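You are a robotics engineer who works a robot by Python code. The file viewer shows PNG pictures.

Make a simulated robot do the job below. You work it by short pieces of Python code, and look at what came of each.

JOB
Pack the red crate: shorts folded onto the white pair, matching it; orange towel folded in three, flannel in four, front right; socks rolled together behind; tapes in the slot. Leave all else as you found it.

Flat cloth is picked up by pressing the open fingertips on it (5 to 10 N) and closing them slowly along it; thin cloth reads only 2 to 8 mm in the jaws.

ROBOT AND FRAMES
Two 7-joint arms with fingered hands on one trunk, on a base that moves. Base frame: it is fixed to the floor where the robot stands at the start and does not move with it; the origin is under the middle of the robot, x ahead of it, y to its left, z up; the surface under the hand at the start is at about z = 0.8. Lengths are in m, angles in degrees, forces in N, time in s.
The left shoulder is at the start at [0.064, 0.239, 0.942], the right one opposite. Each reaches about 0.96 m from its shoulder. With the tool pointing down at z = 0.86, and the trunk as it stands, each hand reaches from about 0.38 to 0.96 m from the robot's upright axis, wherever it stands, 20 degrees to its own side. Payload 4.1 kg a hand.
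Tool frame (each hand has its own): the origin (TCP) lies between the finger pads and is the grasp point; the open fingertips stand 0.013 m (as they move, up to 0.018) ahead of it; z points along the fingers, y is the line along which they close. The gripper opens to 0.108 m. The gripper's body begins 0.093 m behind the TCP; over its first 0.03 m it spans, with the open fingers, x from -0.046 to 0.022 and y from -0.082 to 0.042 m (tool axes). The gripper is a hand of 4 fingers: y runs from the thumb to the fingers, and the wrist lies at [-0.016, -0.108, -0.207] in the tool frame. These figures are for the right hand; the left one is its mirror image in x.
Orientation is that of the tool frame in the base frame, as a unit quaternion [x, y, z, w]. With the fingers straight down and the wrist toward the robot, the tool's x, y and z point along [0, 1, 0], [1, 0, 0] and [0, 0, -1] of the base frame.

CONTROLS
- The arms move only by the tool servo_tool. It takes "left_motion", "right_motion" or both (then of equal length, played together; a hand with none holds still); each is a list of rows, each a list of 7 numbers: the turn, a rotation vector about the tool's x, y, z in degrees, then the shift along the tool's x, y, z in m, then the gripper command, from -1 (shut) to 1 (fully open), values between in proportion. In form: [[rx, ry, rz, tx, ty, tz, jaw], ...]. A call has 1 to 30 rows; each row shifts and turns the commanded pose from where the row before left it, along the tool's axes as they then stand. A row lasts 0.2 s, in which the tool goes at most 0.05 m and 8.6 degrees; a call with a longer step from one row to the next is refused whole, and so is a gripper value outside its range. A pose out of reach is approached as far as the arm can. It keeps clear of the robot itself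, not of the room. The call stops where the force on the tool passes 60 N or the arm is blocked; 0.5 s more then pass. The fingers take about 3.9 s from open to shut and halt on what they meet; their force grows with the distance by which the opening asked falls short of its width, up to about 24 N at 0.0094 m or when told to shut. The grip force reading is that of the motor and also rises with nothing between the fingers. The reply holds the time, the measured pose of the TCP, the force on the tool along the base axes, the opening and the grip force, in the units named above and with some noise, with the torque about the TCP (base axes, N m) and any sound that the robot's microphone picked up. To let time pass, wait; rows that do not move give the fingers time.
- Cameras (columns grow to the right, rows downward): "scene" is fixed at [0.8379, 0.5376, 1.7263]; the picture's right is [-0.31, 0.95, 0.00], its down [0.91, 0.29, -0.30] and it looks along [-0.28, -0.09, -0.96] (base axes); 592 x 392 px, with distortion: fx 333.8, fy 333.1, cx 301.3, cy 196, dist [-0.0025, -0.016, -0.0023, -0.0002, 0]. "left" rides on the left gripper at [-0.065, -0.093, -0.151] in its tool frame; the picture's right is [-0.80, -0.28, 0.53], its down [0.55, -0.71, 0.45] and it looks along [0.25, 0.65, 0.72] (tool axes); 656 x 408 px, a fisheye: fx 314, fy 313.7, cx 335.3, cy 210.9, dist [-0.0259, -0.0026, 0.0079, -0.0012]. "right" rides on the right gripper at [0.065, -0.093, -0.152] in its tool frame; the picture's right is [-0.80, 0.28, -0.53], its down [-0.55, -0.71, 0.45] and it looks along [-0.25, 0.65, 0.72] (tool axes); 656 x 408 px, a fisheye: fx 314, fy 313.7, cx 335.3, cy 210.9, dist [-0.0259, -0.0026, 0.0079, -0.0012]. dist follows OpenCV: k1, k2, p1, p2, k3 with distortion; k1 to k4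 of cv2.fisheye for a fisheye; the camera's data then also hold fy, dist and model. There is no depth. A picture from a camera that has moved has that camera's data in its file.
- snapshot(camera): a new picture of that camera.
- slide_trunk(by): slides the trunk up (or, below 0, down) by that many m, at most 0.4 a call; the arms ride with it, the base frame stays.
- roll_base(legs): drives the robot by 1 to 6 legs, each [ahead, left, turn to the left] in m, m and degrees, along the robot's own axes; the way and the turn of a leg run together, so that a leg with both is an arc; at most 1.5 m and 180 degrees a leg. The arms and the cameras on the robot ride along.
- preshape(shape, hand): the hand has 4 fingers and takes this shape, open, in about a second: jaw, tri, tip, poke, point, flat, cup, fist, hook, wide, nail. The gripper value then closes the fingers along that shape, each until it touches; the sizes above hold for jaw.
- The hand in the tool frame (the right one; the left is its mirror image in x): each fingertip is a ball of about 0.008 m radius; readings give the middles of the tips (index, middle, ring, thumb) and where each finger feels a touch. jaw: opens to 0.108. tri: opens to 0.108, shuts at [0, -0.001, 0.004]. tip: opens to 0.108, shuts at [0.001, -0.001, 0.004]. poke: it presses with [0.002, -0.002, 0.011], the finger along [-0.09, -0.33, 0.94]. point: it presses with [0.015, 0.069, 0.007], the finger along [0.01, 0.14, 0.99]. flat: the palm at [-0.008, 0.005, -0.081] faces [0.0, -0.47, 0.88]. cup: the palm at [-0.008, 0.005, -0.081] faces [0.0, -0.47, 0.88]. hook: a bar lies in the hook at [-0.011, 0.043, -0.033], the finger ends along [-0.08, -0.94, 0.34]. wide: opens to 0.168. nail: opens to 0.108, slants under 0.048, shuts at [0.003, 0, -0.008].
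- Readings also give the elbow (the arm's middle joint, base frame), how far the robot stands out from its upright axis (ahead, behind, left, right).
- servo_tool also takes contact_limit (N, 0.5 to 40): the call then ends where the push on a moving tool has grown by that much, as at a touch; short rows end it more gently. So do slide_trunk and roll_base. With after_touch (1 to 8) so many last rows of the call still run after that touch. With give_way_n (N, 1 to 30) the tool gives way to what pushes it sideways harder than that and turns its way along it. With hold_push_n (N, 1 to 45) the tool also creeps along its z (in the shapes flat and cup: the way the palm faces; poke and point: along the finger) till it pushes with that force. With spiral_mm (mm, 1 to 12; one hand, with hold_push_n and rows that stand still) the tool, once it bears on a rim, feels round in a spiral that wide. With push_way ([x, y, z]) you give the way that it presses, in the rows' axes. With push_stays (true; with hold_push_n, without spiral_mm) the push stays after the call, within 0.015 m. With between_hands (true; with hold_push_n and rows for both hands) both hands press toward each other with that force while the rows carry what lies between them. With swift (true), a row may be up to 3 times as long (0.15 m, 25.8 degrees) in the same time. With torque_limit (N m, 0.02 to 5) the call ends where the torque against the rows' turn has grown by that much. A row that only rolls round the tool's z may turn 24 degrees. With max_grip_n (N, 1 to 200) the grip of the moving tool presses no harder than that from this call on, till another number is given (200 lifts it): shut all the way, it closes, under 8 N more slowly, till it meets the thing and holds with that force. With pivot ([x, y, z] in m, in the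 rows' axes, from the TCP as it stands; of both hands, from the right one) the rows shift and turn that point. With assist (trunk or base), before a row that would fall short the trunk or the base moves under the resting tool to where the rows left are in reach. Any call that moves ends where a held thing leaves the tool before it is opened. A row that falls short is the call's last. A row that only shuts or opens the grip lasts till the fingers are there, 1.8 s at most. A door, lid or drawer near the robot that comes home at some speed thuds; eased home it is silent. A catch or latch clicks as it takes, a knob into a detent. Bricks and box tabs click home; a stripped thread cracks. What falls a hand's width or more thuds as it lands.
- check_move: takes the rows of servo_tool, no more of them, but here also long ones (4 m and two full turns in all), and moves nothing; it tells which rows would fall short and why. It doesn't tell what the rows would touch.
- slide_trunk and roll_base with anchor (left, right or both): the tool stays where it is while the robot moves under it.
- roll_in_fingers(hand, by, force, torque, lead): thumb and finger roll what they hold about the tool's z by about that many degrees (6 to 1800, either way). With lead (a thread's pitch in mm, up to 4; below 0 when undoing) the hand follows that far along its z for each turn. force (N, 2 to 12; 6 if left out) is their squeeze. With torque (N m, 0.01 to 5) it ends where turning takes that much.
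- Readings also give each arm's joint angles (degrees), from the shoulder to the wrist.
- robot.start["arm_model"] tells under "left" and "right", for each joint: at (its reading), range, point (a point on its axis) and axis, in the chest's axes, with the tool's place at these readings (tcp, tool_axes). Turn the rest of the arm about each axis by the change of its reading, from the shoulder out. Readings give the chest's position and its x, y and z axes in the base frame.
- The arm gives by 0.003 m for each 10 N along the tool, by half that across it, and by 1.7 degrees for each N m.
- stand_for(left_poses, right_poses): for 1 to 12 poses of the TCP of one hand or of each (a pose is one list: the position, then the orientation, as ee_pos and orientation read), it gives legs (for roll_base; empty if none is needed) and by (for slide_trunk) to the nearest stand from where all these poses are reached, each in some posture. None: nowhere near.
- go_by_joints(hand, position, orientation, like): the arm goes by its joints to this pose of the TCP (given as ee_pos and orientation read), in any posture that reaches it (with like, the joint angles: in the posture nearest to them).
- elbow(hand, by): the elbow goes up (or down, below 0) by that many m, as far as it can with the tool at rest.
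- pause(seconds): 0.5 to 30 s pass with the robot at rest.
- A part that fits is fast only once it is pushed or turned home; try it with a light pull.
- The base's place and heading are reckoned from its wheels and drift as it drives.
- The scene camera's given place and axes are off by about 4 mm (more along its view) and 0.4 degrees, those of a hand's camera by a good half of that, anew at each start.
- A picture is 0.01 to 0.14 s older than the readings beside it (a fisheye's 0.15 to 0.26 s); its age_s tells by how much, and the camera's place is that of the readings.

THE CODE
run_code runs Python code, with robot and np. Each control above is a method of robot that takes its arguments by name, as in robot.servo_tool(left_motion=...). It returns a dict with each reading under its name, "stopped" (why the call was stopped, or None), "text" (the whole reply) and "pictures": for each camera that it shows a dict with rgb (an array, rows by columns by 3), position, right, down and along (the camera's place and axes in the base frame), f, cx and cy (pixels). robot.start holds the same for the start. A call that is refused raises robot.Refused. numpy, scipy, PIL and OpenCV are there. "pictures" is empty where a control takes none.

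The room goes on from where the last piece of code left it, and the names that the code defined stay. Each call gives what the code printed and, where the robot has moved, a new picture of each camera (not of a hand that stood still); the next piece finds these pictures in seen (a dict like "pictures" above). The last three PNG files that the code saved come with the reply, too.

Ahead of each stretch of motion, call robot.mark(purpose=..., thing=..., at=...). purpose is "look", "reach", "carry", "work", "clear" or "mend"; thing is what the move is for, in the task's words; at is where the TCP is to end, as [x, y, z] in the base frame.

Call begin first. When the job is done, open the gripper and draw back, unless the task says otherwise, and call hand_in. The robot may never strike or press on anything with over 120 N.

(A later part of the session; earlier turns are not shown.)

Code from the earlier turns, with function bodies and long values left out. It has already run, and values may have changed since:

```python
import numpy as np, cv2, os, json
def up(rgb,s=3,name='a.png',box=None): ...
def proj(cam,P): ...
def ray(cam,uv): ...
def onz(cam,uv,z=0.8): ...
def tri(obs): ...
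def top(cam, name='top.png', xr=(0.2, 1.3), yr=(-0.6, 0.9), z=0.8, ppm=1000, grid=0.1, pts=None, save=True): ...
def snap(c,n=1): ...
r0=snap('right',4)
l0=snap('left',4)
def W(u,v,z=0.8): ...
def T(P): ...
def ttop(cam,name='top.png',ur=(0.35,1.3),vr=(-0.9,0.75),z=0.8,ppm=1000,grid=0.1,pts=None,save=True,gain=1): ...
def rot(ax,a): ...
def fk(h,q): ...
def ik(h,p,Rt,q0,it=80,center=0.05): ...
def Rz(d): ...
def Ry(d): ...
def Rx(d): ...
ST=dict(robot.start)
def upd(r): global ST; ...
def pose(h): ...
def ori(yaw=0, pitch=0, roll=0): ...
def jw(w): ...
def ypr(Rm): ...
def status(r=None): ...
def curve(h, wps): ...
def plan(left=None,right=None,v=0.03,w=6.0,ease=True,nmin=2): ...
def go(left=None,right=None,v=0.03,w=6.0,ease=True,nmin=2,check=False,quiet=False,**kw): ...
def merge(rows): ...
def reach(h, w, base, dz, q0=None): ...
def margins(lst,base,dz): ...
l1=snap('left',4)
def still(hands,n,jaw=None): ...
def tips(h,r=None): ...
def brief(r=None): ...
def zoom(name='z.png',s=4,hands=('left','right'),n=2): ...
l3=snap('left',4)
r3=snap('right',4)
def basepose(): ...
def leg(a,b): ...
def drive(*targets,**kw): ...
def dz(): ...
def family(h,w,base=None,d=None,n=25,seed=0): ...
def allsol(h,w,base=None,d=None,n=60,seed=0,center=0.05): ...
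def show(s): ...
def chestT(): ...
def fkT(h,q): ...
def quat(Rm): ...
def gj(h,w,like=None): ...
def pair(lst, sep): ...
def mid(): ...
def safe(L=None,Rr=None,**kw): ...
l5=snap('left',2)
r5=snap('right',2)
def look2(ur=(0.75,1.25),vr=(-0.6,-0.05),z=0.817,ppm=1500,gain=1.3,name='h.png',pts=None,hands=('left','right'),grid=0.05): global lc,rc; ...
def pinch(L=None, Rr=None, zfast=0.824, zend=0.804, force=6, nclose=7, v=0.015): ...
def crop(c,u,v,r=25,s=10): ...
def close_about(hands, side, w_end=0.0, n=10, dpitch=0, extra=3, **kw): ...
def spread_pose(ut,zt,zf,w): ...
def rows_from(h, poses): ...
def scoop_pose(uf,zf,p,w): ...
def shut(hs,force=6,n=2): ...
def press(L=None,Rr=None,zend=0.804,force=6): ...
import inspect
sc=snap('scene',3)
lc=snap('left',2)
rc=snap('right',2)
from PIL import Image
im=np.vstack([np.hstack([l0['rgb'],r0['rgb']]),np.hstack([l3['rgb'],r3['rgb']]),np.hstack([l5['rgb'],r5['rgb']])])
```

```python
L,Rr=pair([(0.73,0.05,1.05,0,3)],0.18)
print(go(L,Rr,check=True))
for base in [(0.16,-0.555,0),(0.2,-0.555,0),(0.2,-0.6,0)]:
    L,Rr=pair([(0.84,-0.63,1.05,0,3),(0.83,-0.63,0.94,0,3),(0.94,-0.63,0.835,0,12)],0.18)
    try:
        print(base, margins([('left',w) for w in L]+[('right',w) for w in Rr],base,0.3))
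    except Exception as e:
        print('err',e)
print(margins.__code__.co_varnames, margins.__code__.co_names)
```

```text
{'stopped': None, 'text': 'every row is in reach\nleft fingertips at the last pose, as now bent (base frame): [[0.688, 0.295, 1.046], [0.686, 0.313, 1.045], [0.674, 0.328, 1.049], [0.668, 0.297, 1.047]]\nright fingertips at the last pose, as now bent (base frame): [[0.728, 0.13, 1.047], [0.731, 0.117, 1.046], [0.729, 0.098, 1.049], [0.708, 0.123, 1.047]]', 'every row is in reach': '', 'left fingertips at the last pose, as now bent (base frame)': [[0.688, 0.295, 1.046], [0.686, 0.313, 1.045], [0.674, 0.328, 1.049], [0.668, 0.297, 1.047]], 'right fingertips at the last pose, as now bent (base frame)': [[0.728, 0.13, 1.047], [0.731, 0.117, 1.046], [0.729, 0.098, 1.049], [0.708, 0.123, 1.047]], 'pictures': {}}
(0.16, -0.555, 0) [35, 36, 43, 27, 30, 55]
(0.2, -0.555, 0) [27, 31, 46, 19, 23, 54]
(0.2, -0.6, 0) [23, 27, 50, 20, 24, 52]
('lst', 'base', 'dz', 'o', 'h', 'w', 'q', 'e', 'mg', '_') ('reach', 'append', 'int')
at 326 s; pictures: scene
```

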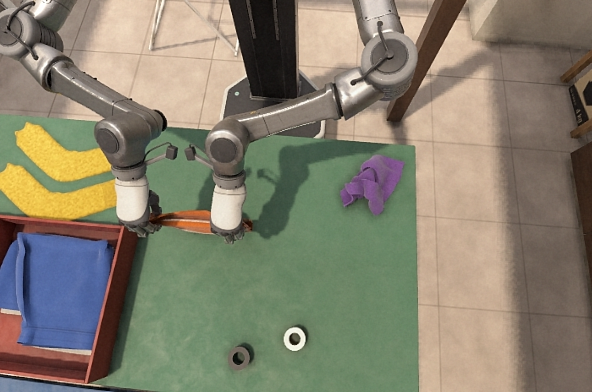

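```python
robot.mark(purpose='carry',thing='orange towel',at=W(0.84,-0.54,1.05).tolist())
L,Rr=pair([(0.735,0.049,1.05,0,3)],0.18)
safe(L,Rr,v=0.03)
drive((0.145,-0.555,0))
status()
lc=snap('left',2); rc=snap('right',2)
def drawcrate(c,name=None):
    import cv2
    im=c['rgb'].copy()
    segs=[((0.802,-0.489),(0.802,-0.772)),((0.802,-0.772),(0.991,-0.772)),((0.991,-0.772),(0.991,-0.489)),((0.991,-0.489),(0.802,-0.489)),
          ((0.998,-0.489),(0.998,-0.683)),((0.998,-0.683),(1.158,-0.683)),((1.158,-0.683),(1.158,-0.489)),((1.158,-0.489),(0.998,-0.489)),
          ((0.998,-0.691),(0.998,-0.77)),((0.998,-0.77),(1.158,-0.77)),((1.158,-0.77),(1.158,-0.691)),((1.158,-0.691),(0.998,-0.691))]
    im=cv2.resize(im,None,fx=2,fy=2,interpolation=cv2.INTER_CUBIC)
    for a,b in segs:
        for t in np.linspace(0,1,15):
            p=W(a[0]+(b[0]-a[0])*t,a[1]+(b[1]-a[1])*t,0.883)
            x=np.array(proj(c,p)).ravel()
            cv2.circle(im,(int(round(x[0]*2+0.5)),int(round(x[1]*2+0.5))),1,(0,255,255),-1)
    return im
Image.fromarray(np.vstack([drawcrate(lc),drawcrate(rc)])).save('h.png')
```

```text
left uvz [0.7354 0.1376 1.0502] ypr [-0.2  3.2 -0.1] F [ 0.9 -2.7 -0.4] open 0.0 grip 23.6 q [82, 39, -78, 108, 47, -81, 89]
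right uvz [ 0.7347 -0.0406  1.0498] ypr [-0.2  3.2  0.1] F [0.6 2.3 0.3] open 0.0037 grip 23.6 q [67, 54, -63, 115, 44, -81, 76]
t 328.1 base [0.039 0.124] 0.0 chest z 1.2381 stopped: None
left uvz [ 0.8419 -0.5365  1.0505] ypr [ 0.   3.2 -0.1] F [ 1.8 -2.3 -0.2] open 0.0 grip 24.4 q [82, 39, -78, 108, 47, -81, 89]
right uvz [ 0.8423 -0.7151  1.0507] ypr [-0.1  3.1  0.1] F [0.2 2.6 0.5] open 0.0037 grip 24.6 q [67, 54, -63, 115, 44, -81, 76]
t 332.5 base [ 0.148 -0.558] 0.3 chest z 1.2382 stopped: None
left uvz [ 0.8419 -0.5365  1.0505] ypr [ 0.   3.2 -0.1] F [ 1.8 -2.3 -0.2] open 0.0 grip 24.4 q [82, 39, -78, 108, 47, -81, 89]
right uvz [ 0.8423 -0.7151  1.0507] ypr [-0.1  3.1  0.1] F [0.2 2.6 0.5] open 0.0037 grip 24.6 q [67, 54, -63, 115, 44, -81, 76]
t 332.5 base [ 0.148 -0.558] 0.3 chest z 1.2382 stopped: None
at 333 s; pictures: scene, right, left, h.png
```

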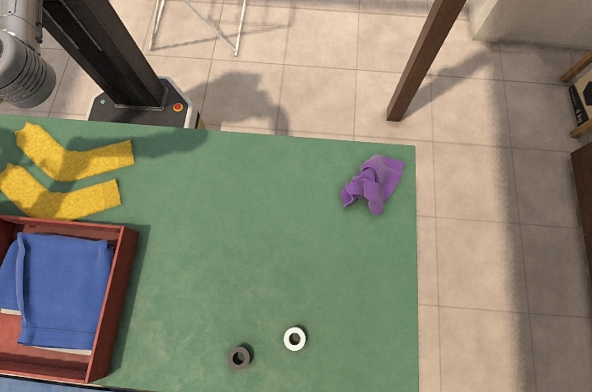

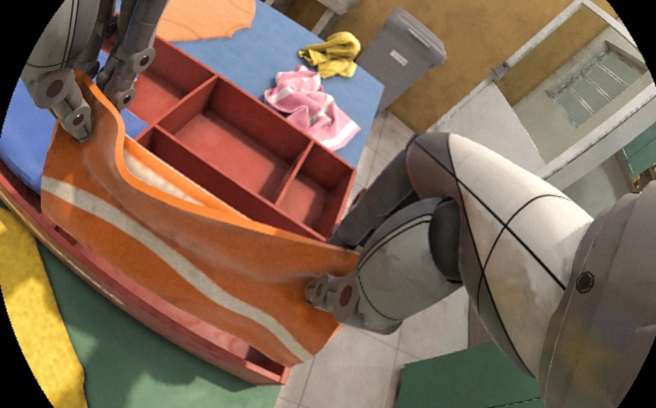

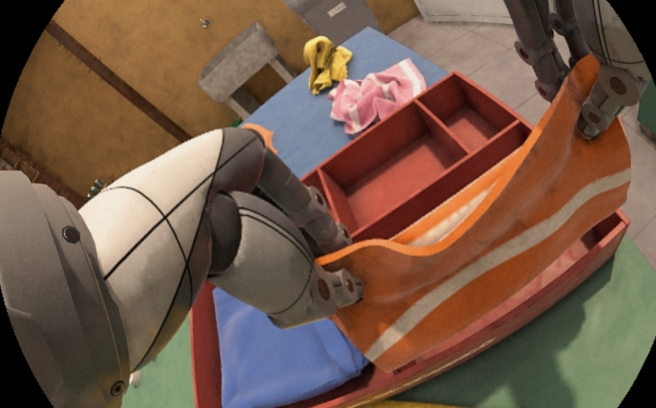

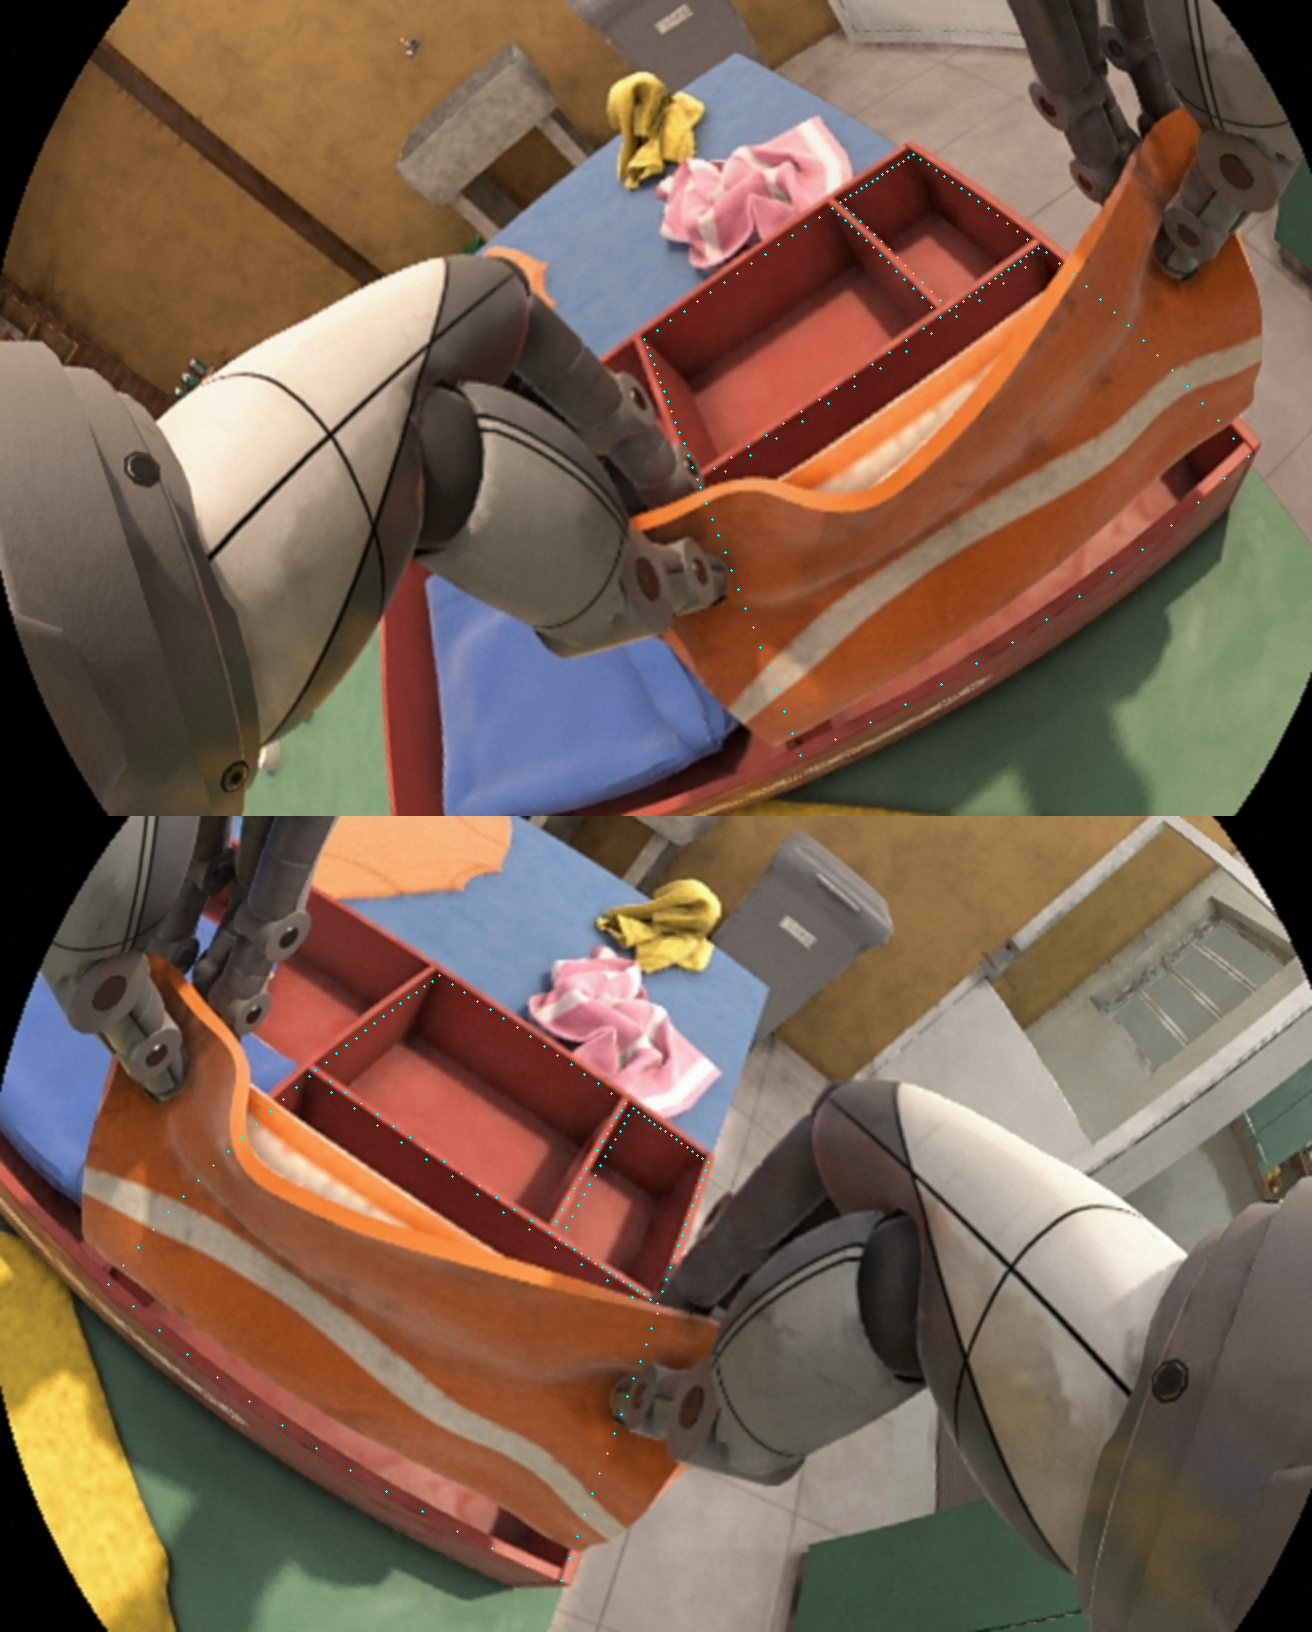

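```python
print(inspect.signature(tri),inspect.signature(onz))
def tri2(pl,pr,s=2,a=None,b=None):
    a=a or lc; b=b or rc
    o1=np.array(a['position']);o2=np.array(b['position'])
    d1=np.array(ray(a,(pl[0]+.5)/s-.5,(pl[1]+.5)/s-.5)).ravel();d2=np.array(ray(b,(pr[0]+.5)/s-.5,(pr[1]+.5)/s-.5)).ravel()
    t=np.linalg.lstsq(np.c_[d1,-d2],o2-o1,rcond=None)[0]
    p1=o1+t[0]*d1;p2=o2+t[1]*d2
    return T((p1+p2)/2).round(4),round(float(np.linalg.norm(p1-p2)),4)
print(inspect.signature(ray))
try:
    print(tri2((778,745),(85,429)),tri2((1253,402),(585,733)))
    print('stripe',tri2((740,712),(85,368)),tri2((1262,350),(615,717)))
    print('rim FR outer',tri2((1261,446),(568,769)))
except Exception as e: print(e)
look2((0.75,1.2),(-0.82,-0.42),z=0.883,ppm=1800)
```

```text
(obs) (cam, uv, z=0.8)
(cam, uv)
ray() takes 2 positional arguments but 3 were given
at 333 s; pictures: h.png
```

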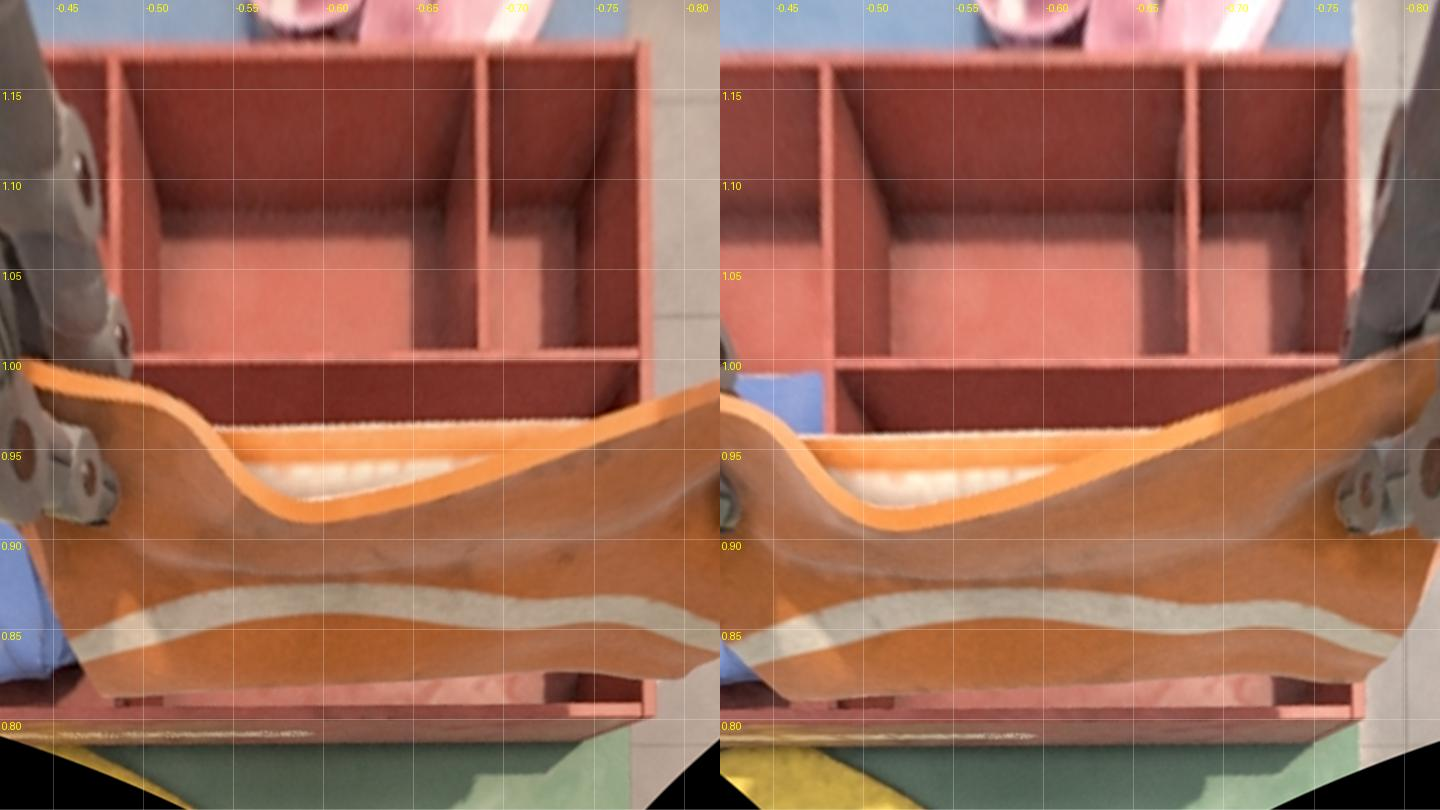

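```python
def tri2(pl,pr,s=2,a=None,b=None):
    a=a or lc; b=b or rc
    o1=np.array(a['position']);o2=np.array(b['position'])
    d1=np.array(ray(a,((pl[0]+.5)/s-.5,(pl[1]+.5)/s-.5))).ravel();d2=np.array(ray(b,((pr[0]+.5)/s-.5,(pr[1]+.5)/s-.5))).ravel()
    t=np.linalg.lstsq(np.c_[d1,-d2],o2-o1,rcond=None)[0]
    p1=o1+t[0]*d1;p2=o2+t[1]*d2
    return T((p1+p2)/2).round(4),round(float(np.linalg.norm(p1-p2)),4)
print(tri2((778,745),(85,429)),tri2((1253,402),(585,733)))
print('stripe',tri2((740,712),(85,368)),tri2((1262,350),(615,717)))
print('rim FR outer',tri2((1261,446),(568,769)))
print(tips('left'),tips('right'))
```

```text
(array([ 0.7918, -0.5115,  0.9663]), 0.0027) (array([ 0.7995, -0.7421,  0.9719]), 0.0011)
stripe (array([ 0.7982, -0.519 ,  1.0081]), 0.003) (array([ 0.7977, -0.7317,  1.0165]), 0.0005)
rim FR outer (array([ 0.7943, -0.763 ,  0.9168]), 0.0001)
[[ 0.8491 -0.5437  1.0473]
 [ 0.8497 -0.5255  1.0451]
 [ 0.8433 -0.5085  1.05  ]
 [ 0.8305 -0.5373  1.0463]] [[ 0.8515 -0.7128  1.047 ]
 [ 0.8512 -0.7244  1.0465]
 [ 0.8454 -0.743   1.0499]
 [ 0.8301 -0.7144  1.0463]]
at 333 s; pictures: none, as the robot has not moved
```

```python
robot.mark(purpose='carry',thing='orange towel',at=W(0.943,-0.539,0.833).tolist())
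L,Rr=pair([(0.868,-0.629,1.01,0,3),(0.868,-0.629,0.965,0,3),(0.862,-0.629,0.932,0,3)],0.18)
safe(L,Rr,v=0.018)
lc=snap('left',2); rc=snap('right',2)
Image.fromarray(np.vstack([drawcrate(lc),drawcrate(rc)])).save('h.png')
```

```text
left uvz [ 0.8617 -0.5396  0.9322] ypr [ 0.1  3.2 -0.1] F [ 1.  -3.2 -0.1] open 0.0 grip 24.2 q [73, 34, -83, 98, 36, -73, 91]
right uvz [ 0.862  -0.7184  0.9324] ypr [0.  3.2 0. ] F [0.3 3.7 2.9] open 0.0037 grip 23.9 q [58, 49, -68, 106, 32, -71, 76]
t 335.1 base [ 0.148 -0.558] 0.4 chest z 1.238 stopped: None
at 335 s; pictures: scene, right, left, h.png
```

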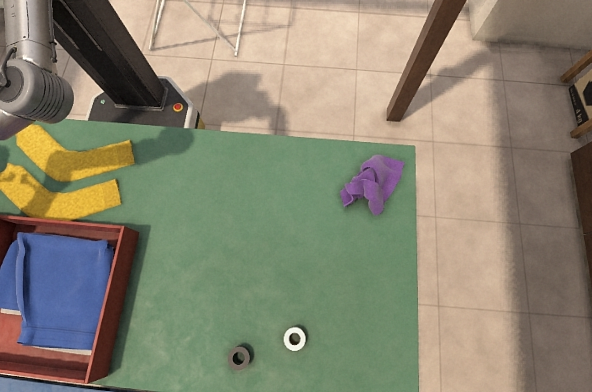

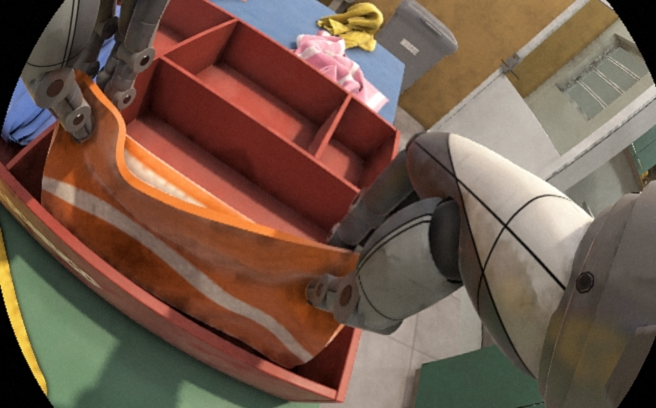

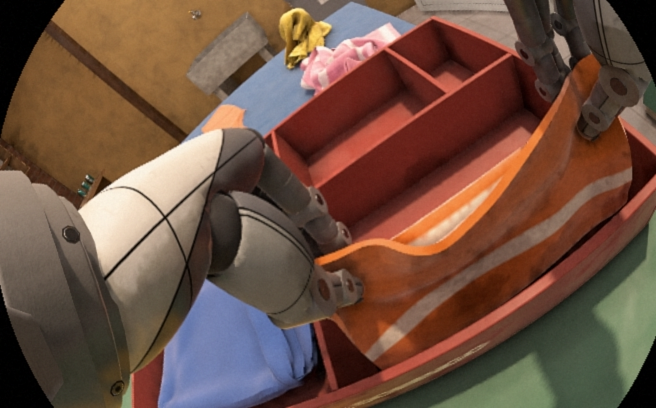

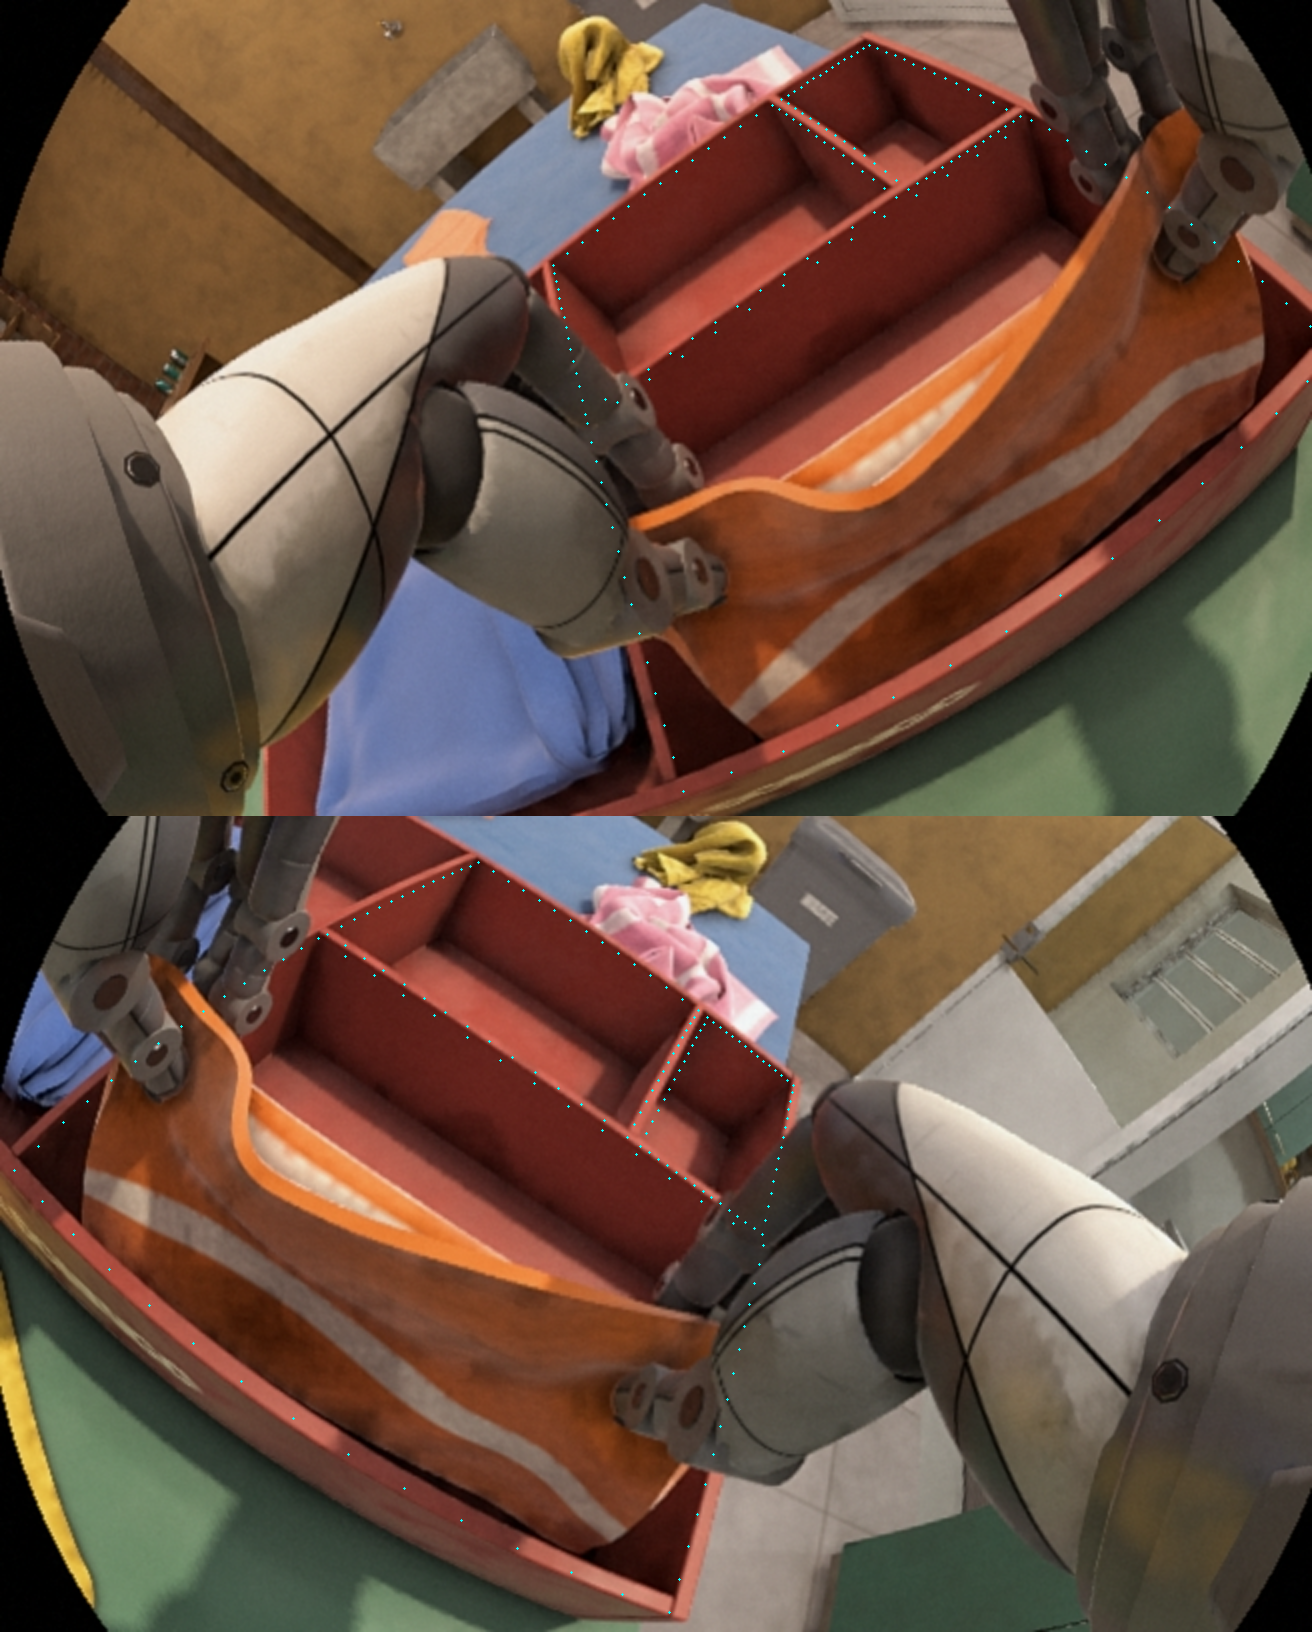

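```python
L,Rr=pair([(0.885,-0.629,0.905,0,4),(0.912,-0.629,0.873,0,5),(0.932,-0.629,0.848,0,6),(0.944,-0.629,0.829,0,6)],0.18)
safe(L,Rr,v=0.015)
lc=snap('left',2); rc=snap('right',2)
Image.fromarray(np.vstack([drawcrate(lc),drawcrate(rc)])).save('h.png')
```

```text
left uvz [ 0.9433 -0.5394  0.833 ] ypr [-0.2  5.8  0.1] F [-1.3 -2.5  6.6] open 0.0 grip 24.2 q [69, 22, -88, 69, 30, -54, 86]
right uvz [ 0.943  -0.718   0.8314] ypr [-0.   5.8  0.2] F [-0.6  1.8  5.9] open 0.0037 grip 24.3 q [56, 37, -72, 78, 26, -53, 72]
t 338.1 base [ 0.148 -0.558] 0.4 chest z 1.2386 stopped: None
at 338 s; pictures: scene, right, left, h.png
```

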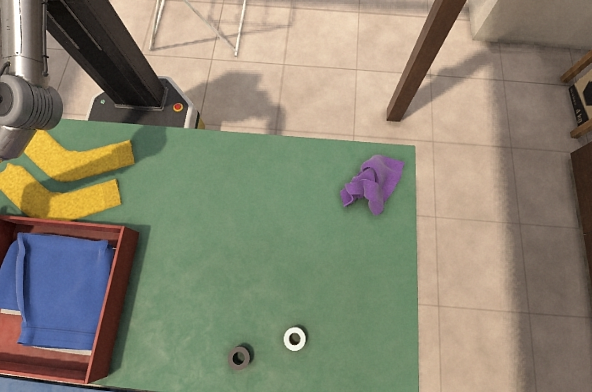

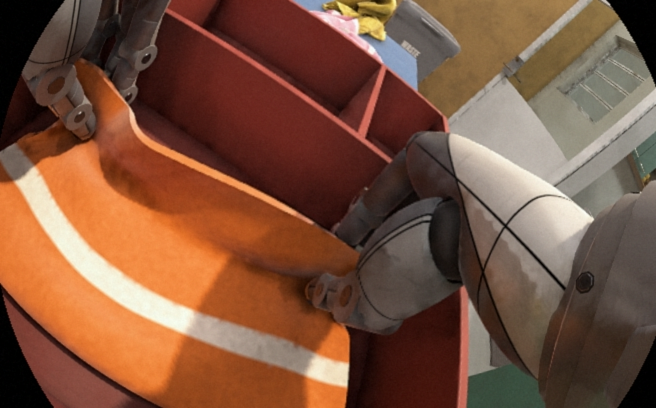

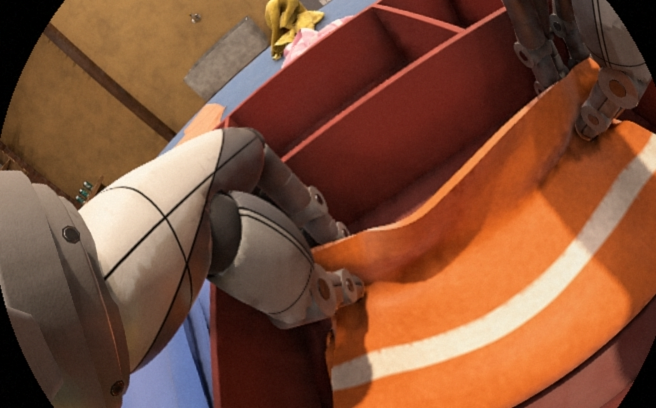

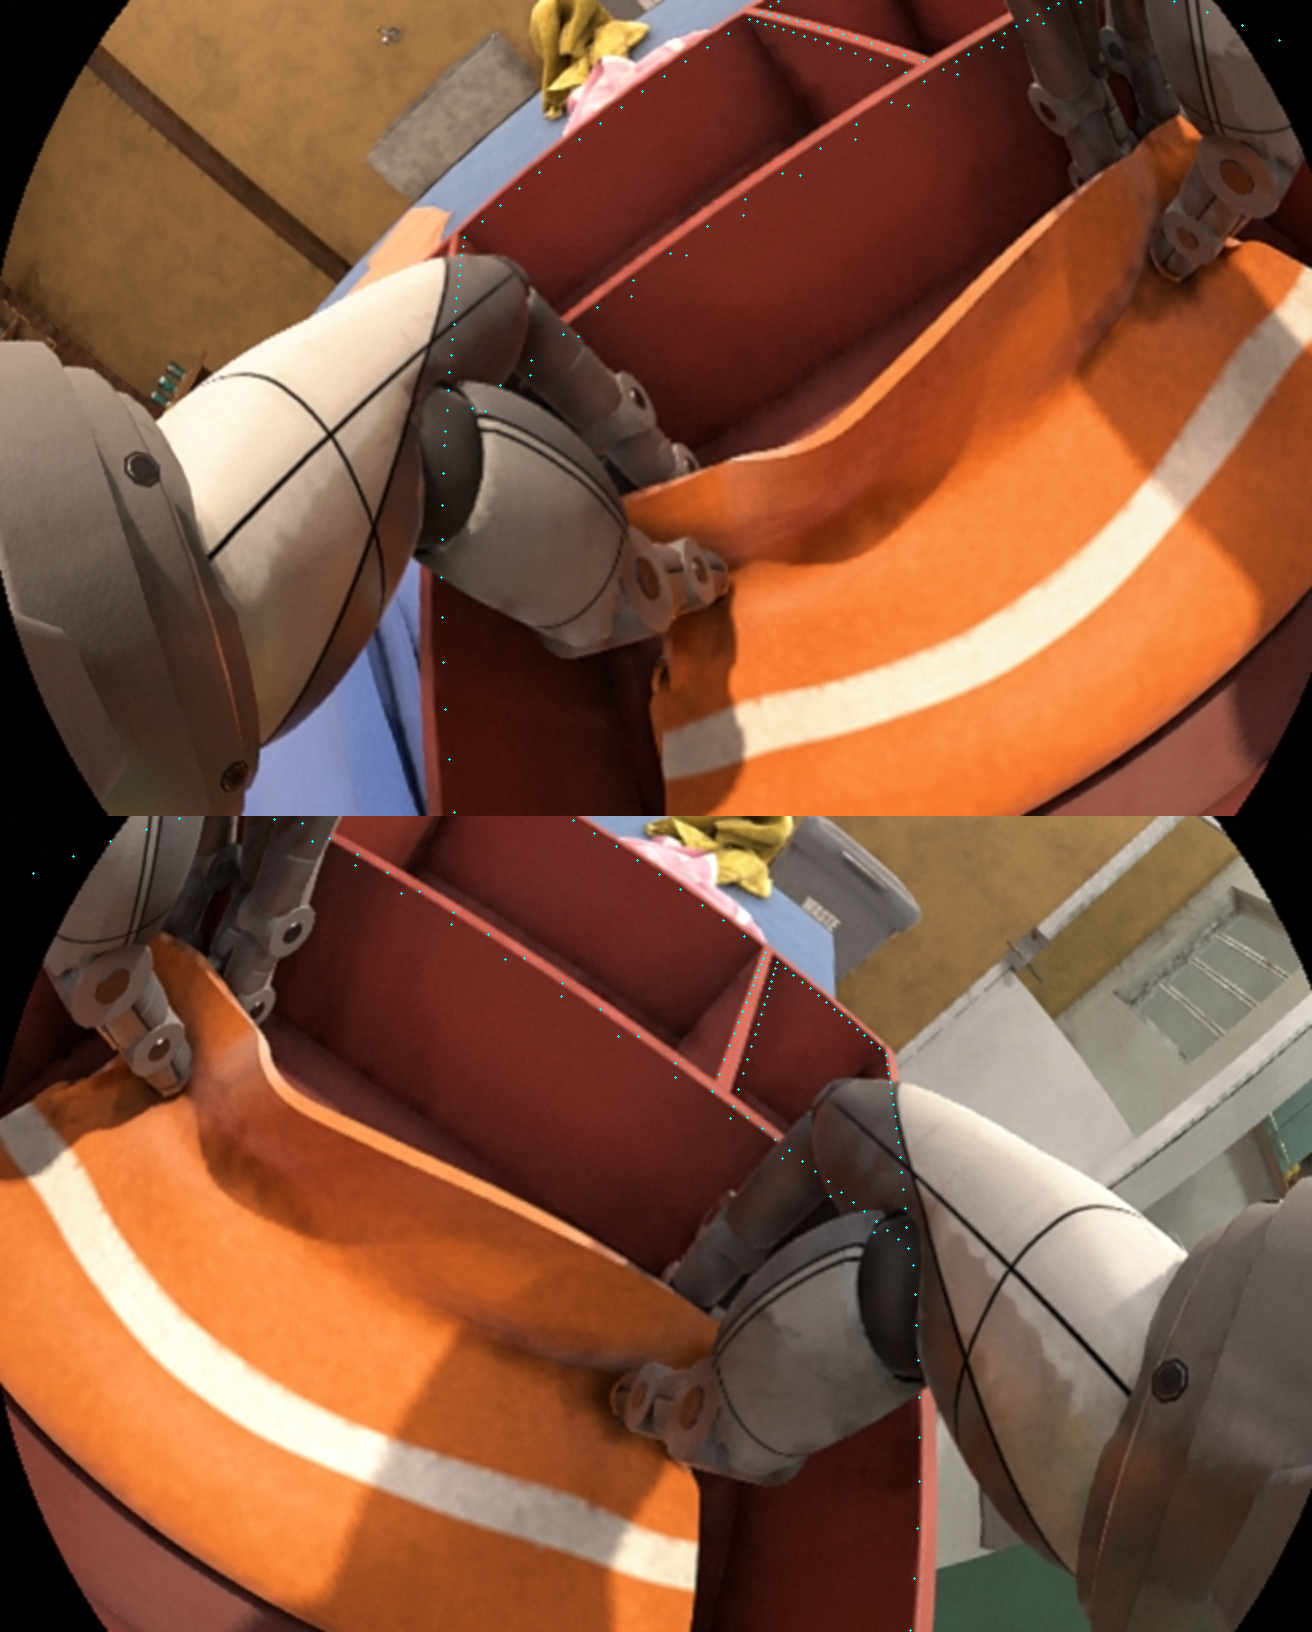

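```python
look2((0.78,1.02),(-0.80,-0.46),z=0.825,ppm=2200)
```

```text
at 338 s; pictures: h.png
```

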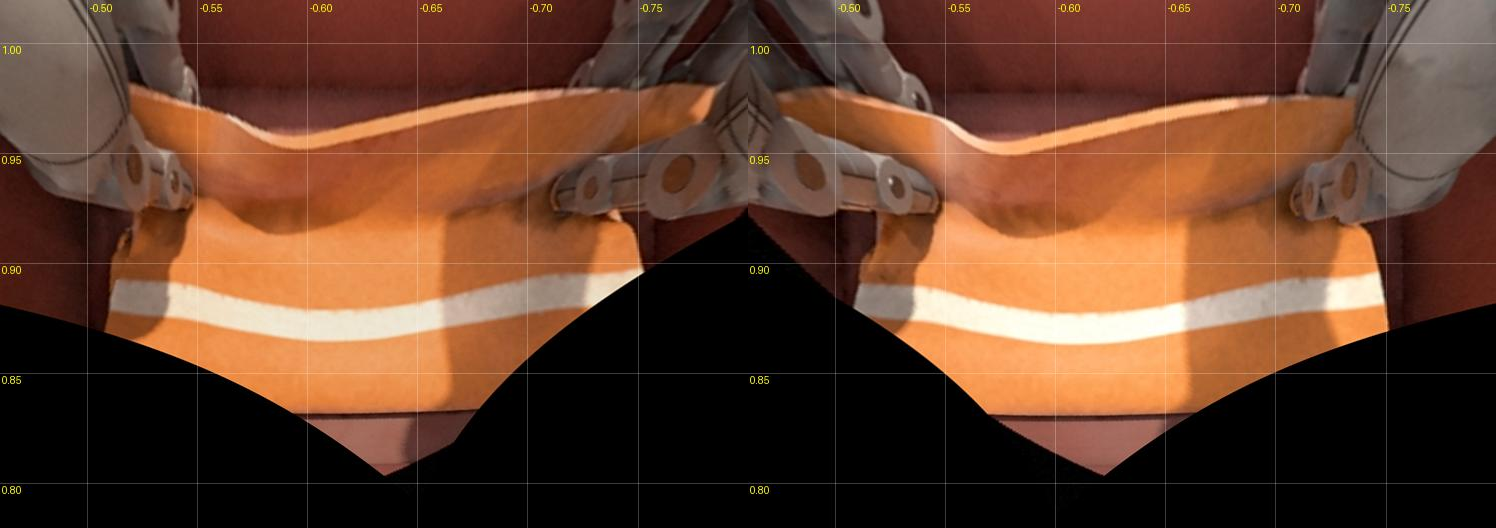

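```python
robot.mark(purpose='clear',thing='orange towel',at=W(0.93,-0.539,0.98).tolist())
L=[(0.946,-0.539,0.836,0,6,0,0.012),(0.949,-0.539,0.838,0,6,0,0.03)]
Rr=[(0.946,-0.719,0.835,0,6,0,0.012),(0.949,-0.719,0.837,0,6,0,0.03)]
go(L,Rr,v=0.01,nmin=3)
L=[(0.951,-0.539,0.87,0,5,0,0.03),(0.955,-0.539,0.90,0,4,0,0.032),(0.93,-0.539,0.98,0,0,0,0.04)]
Rr=[(0.951,-0.719,0.87,0,5,0,0.03),(0.955,-0.719,0.90,0,4,0,0.032),(0.93,-0.719,0.98,0,0,0,0.04)]
safe(L,Rr,v=0.02)
look2((0.78,1.02),(-0.80,-0.46),z=0.825,ppm=2200)
```

```text
left uvz [ 0.9494 -0.5377  0.8336] ypr [-0.   5.7  0.3] F [2.9 1.2 0.2] open 0.0224 grip 5.0 q [69, 22, -88, 68, 31, -54, 86]
right uvz [ 0.9497 -0.7205  0.8341] ypr [-0.1  5.9 -0.3] F [ 0.4  0.9 -0.2] open 0.0228 grip 4.3 q [56, 37, -72, 77, 26, -53, 72]
t 340.8 base [ 0.148 -0.558] 0.4 chest z 1.2384 stopped: None
left uvz [ 0.9504 -0.5389  0.8676] ypr [ 0.1  5.2 -0.3] F [ 1.5  1.6 -1.4] open 0.0265 grip 0.0 q [71, 24, -86, 72, 34, -57, 84]
right uvz [ 0.9501 -0.7184  0.8676] ypr [-0.   5.2  0.2] F [-0.1 -1.3  1.7] open 0.0286 grip 0.1 q [58, 38, -70, 81, 30, -57, 70]
t 341.9 base [ 0.148 -0.558] 0.4 chest z 1.2384 stopped: stopped in row 3 (right hand): the held thing left the tool; the commanded pose is now the measured one
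at 342 s; pictures: scene, right, left, h.png
```

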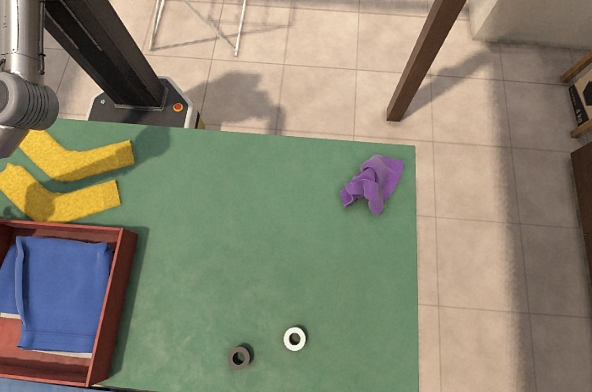

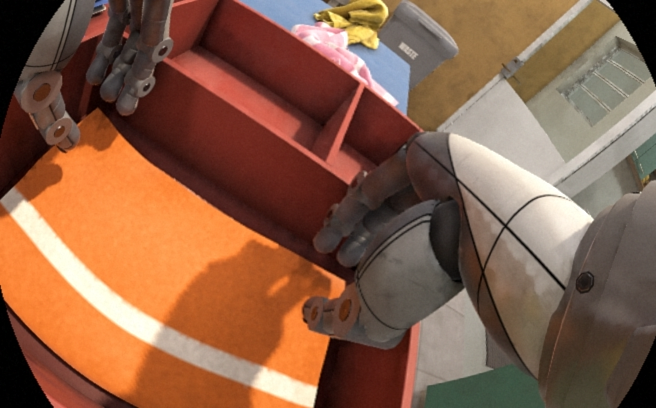

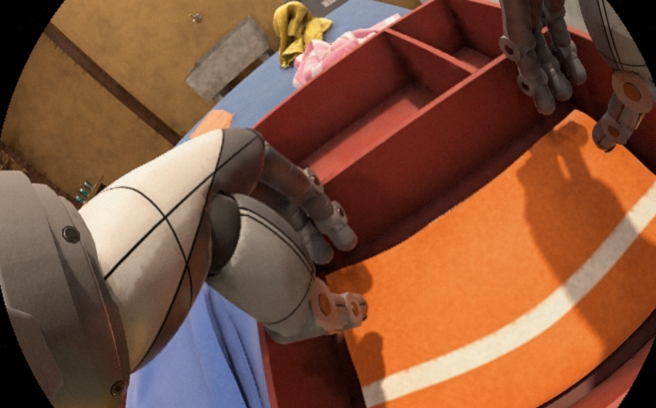

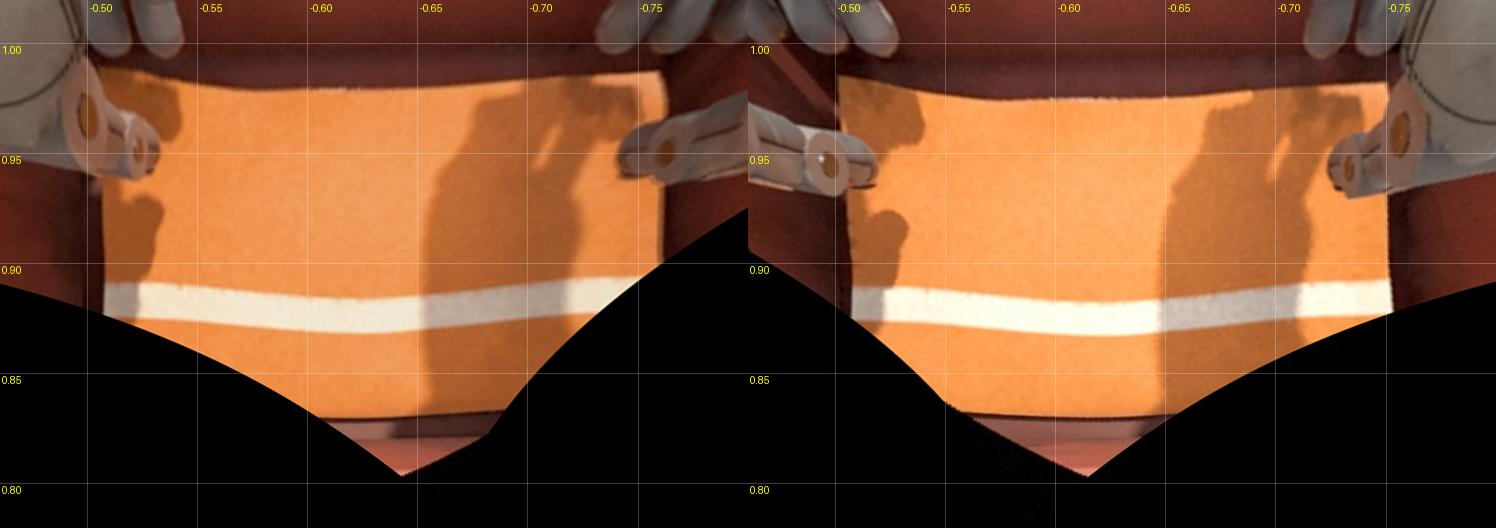

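```python
scB=snap('scene',3)
a=ttop(sc,ur=(0.7,1.25),vr=(-0.62,-0.05),z=0.883,ppm=1300,grid=0.05,save=False)
b=ttop(scB,ur=(0.7,1.25),vr=(-0.62,-0.05),z=0.883,ppm=1300,grid=0.05,save=False)
Image.fromarray(np.hstack([np.array(a),np.array(b)])).save('s.png')
look2((0.75,1.22),(-0.84,-0.42),z=0.883,ppm=1700)
```

```text
at 342 s; pictures: s.png, h.png
```

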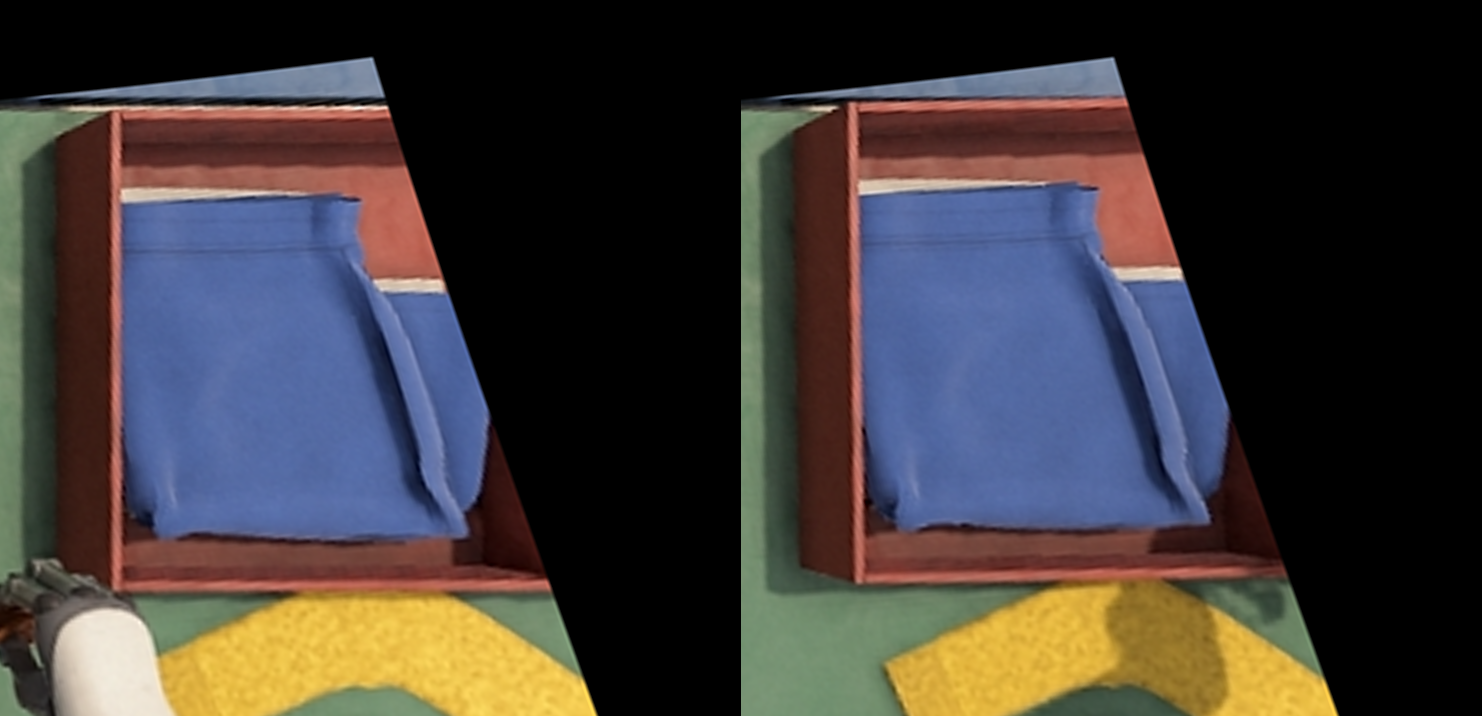

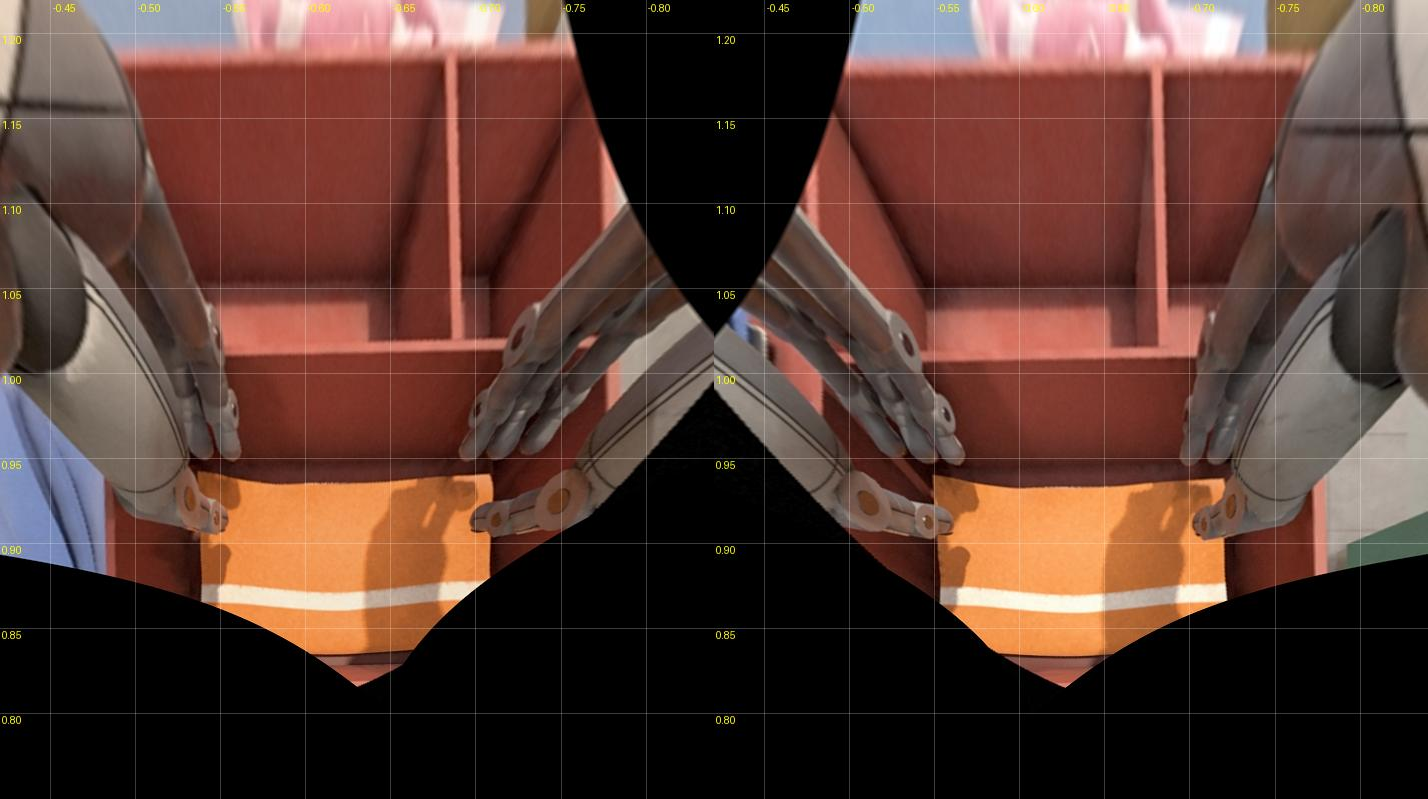

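```python
robot.mark(purpose='clear',thing='orange towel',at=W(0.76,-0.50,1.02).tolist())
L=[(0.948,-0.539,0.91,0,4,0,0.032),(0.88,-0.52,0.99,0,0,0,0.032),(0.76,-0.47,1.02,0,-3,0,0.032)]
Rr=[(0.948,-0.719,0.91,0,4,0,0.032),(0.88,-0.719,0.99,0,0,0,0.032),(0.76,-0.70,1.02,0,-3,0,0.032)]
safe(L,Rr,v=0.035)
look2((0.42,1.22),(-0.85,-0.15),z=0.805,ppm=1100)
lS,rS=lc,rc
a=ttop(scB,ur=(0.44,0.76),vr=(0.36,0.68),z=0.81,ppm=2600,grid=0.05,save=False,gain=1.3)
b=ttop(l1,ur=(0.44,0.76),vr=(0.36,0.68),z=0.81,ppm=2600,grid=0.05,save=False,gain=1.3)
Image.fromarray(np.hstack([np.array(a),np.array(b)])).save('s.png')
```

```text
left uvz [ 0.7599 -0.4694  1.0195] ypr [-0.1 -2.7 -0.1] F [ 1.4  1.2 -0.6] open 0.0313 grip 0.0 q [76, 50, -77, 124, 48, -84, 93]
right uvz [ 0.76   -0.6998  1.0195] ypr [-0.3 -2.7 -0.3] F [-0.6 -0.4  0.5] open 0.0337 grip 0.0 q [63, 54, -64, 127, 46, -89, 83]
t 344.8 base [ 0.148 -0.558] 0.4 chest z 1.2395 stopped: None
at 345 s; pictures: scene, right, left, h.png, s.png
```

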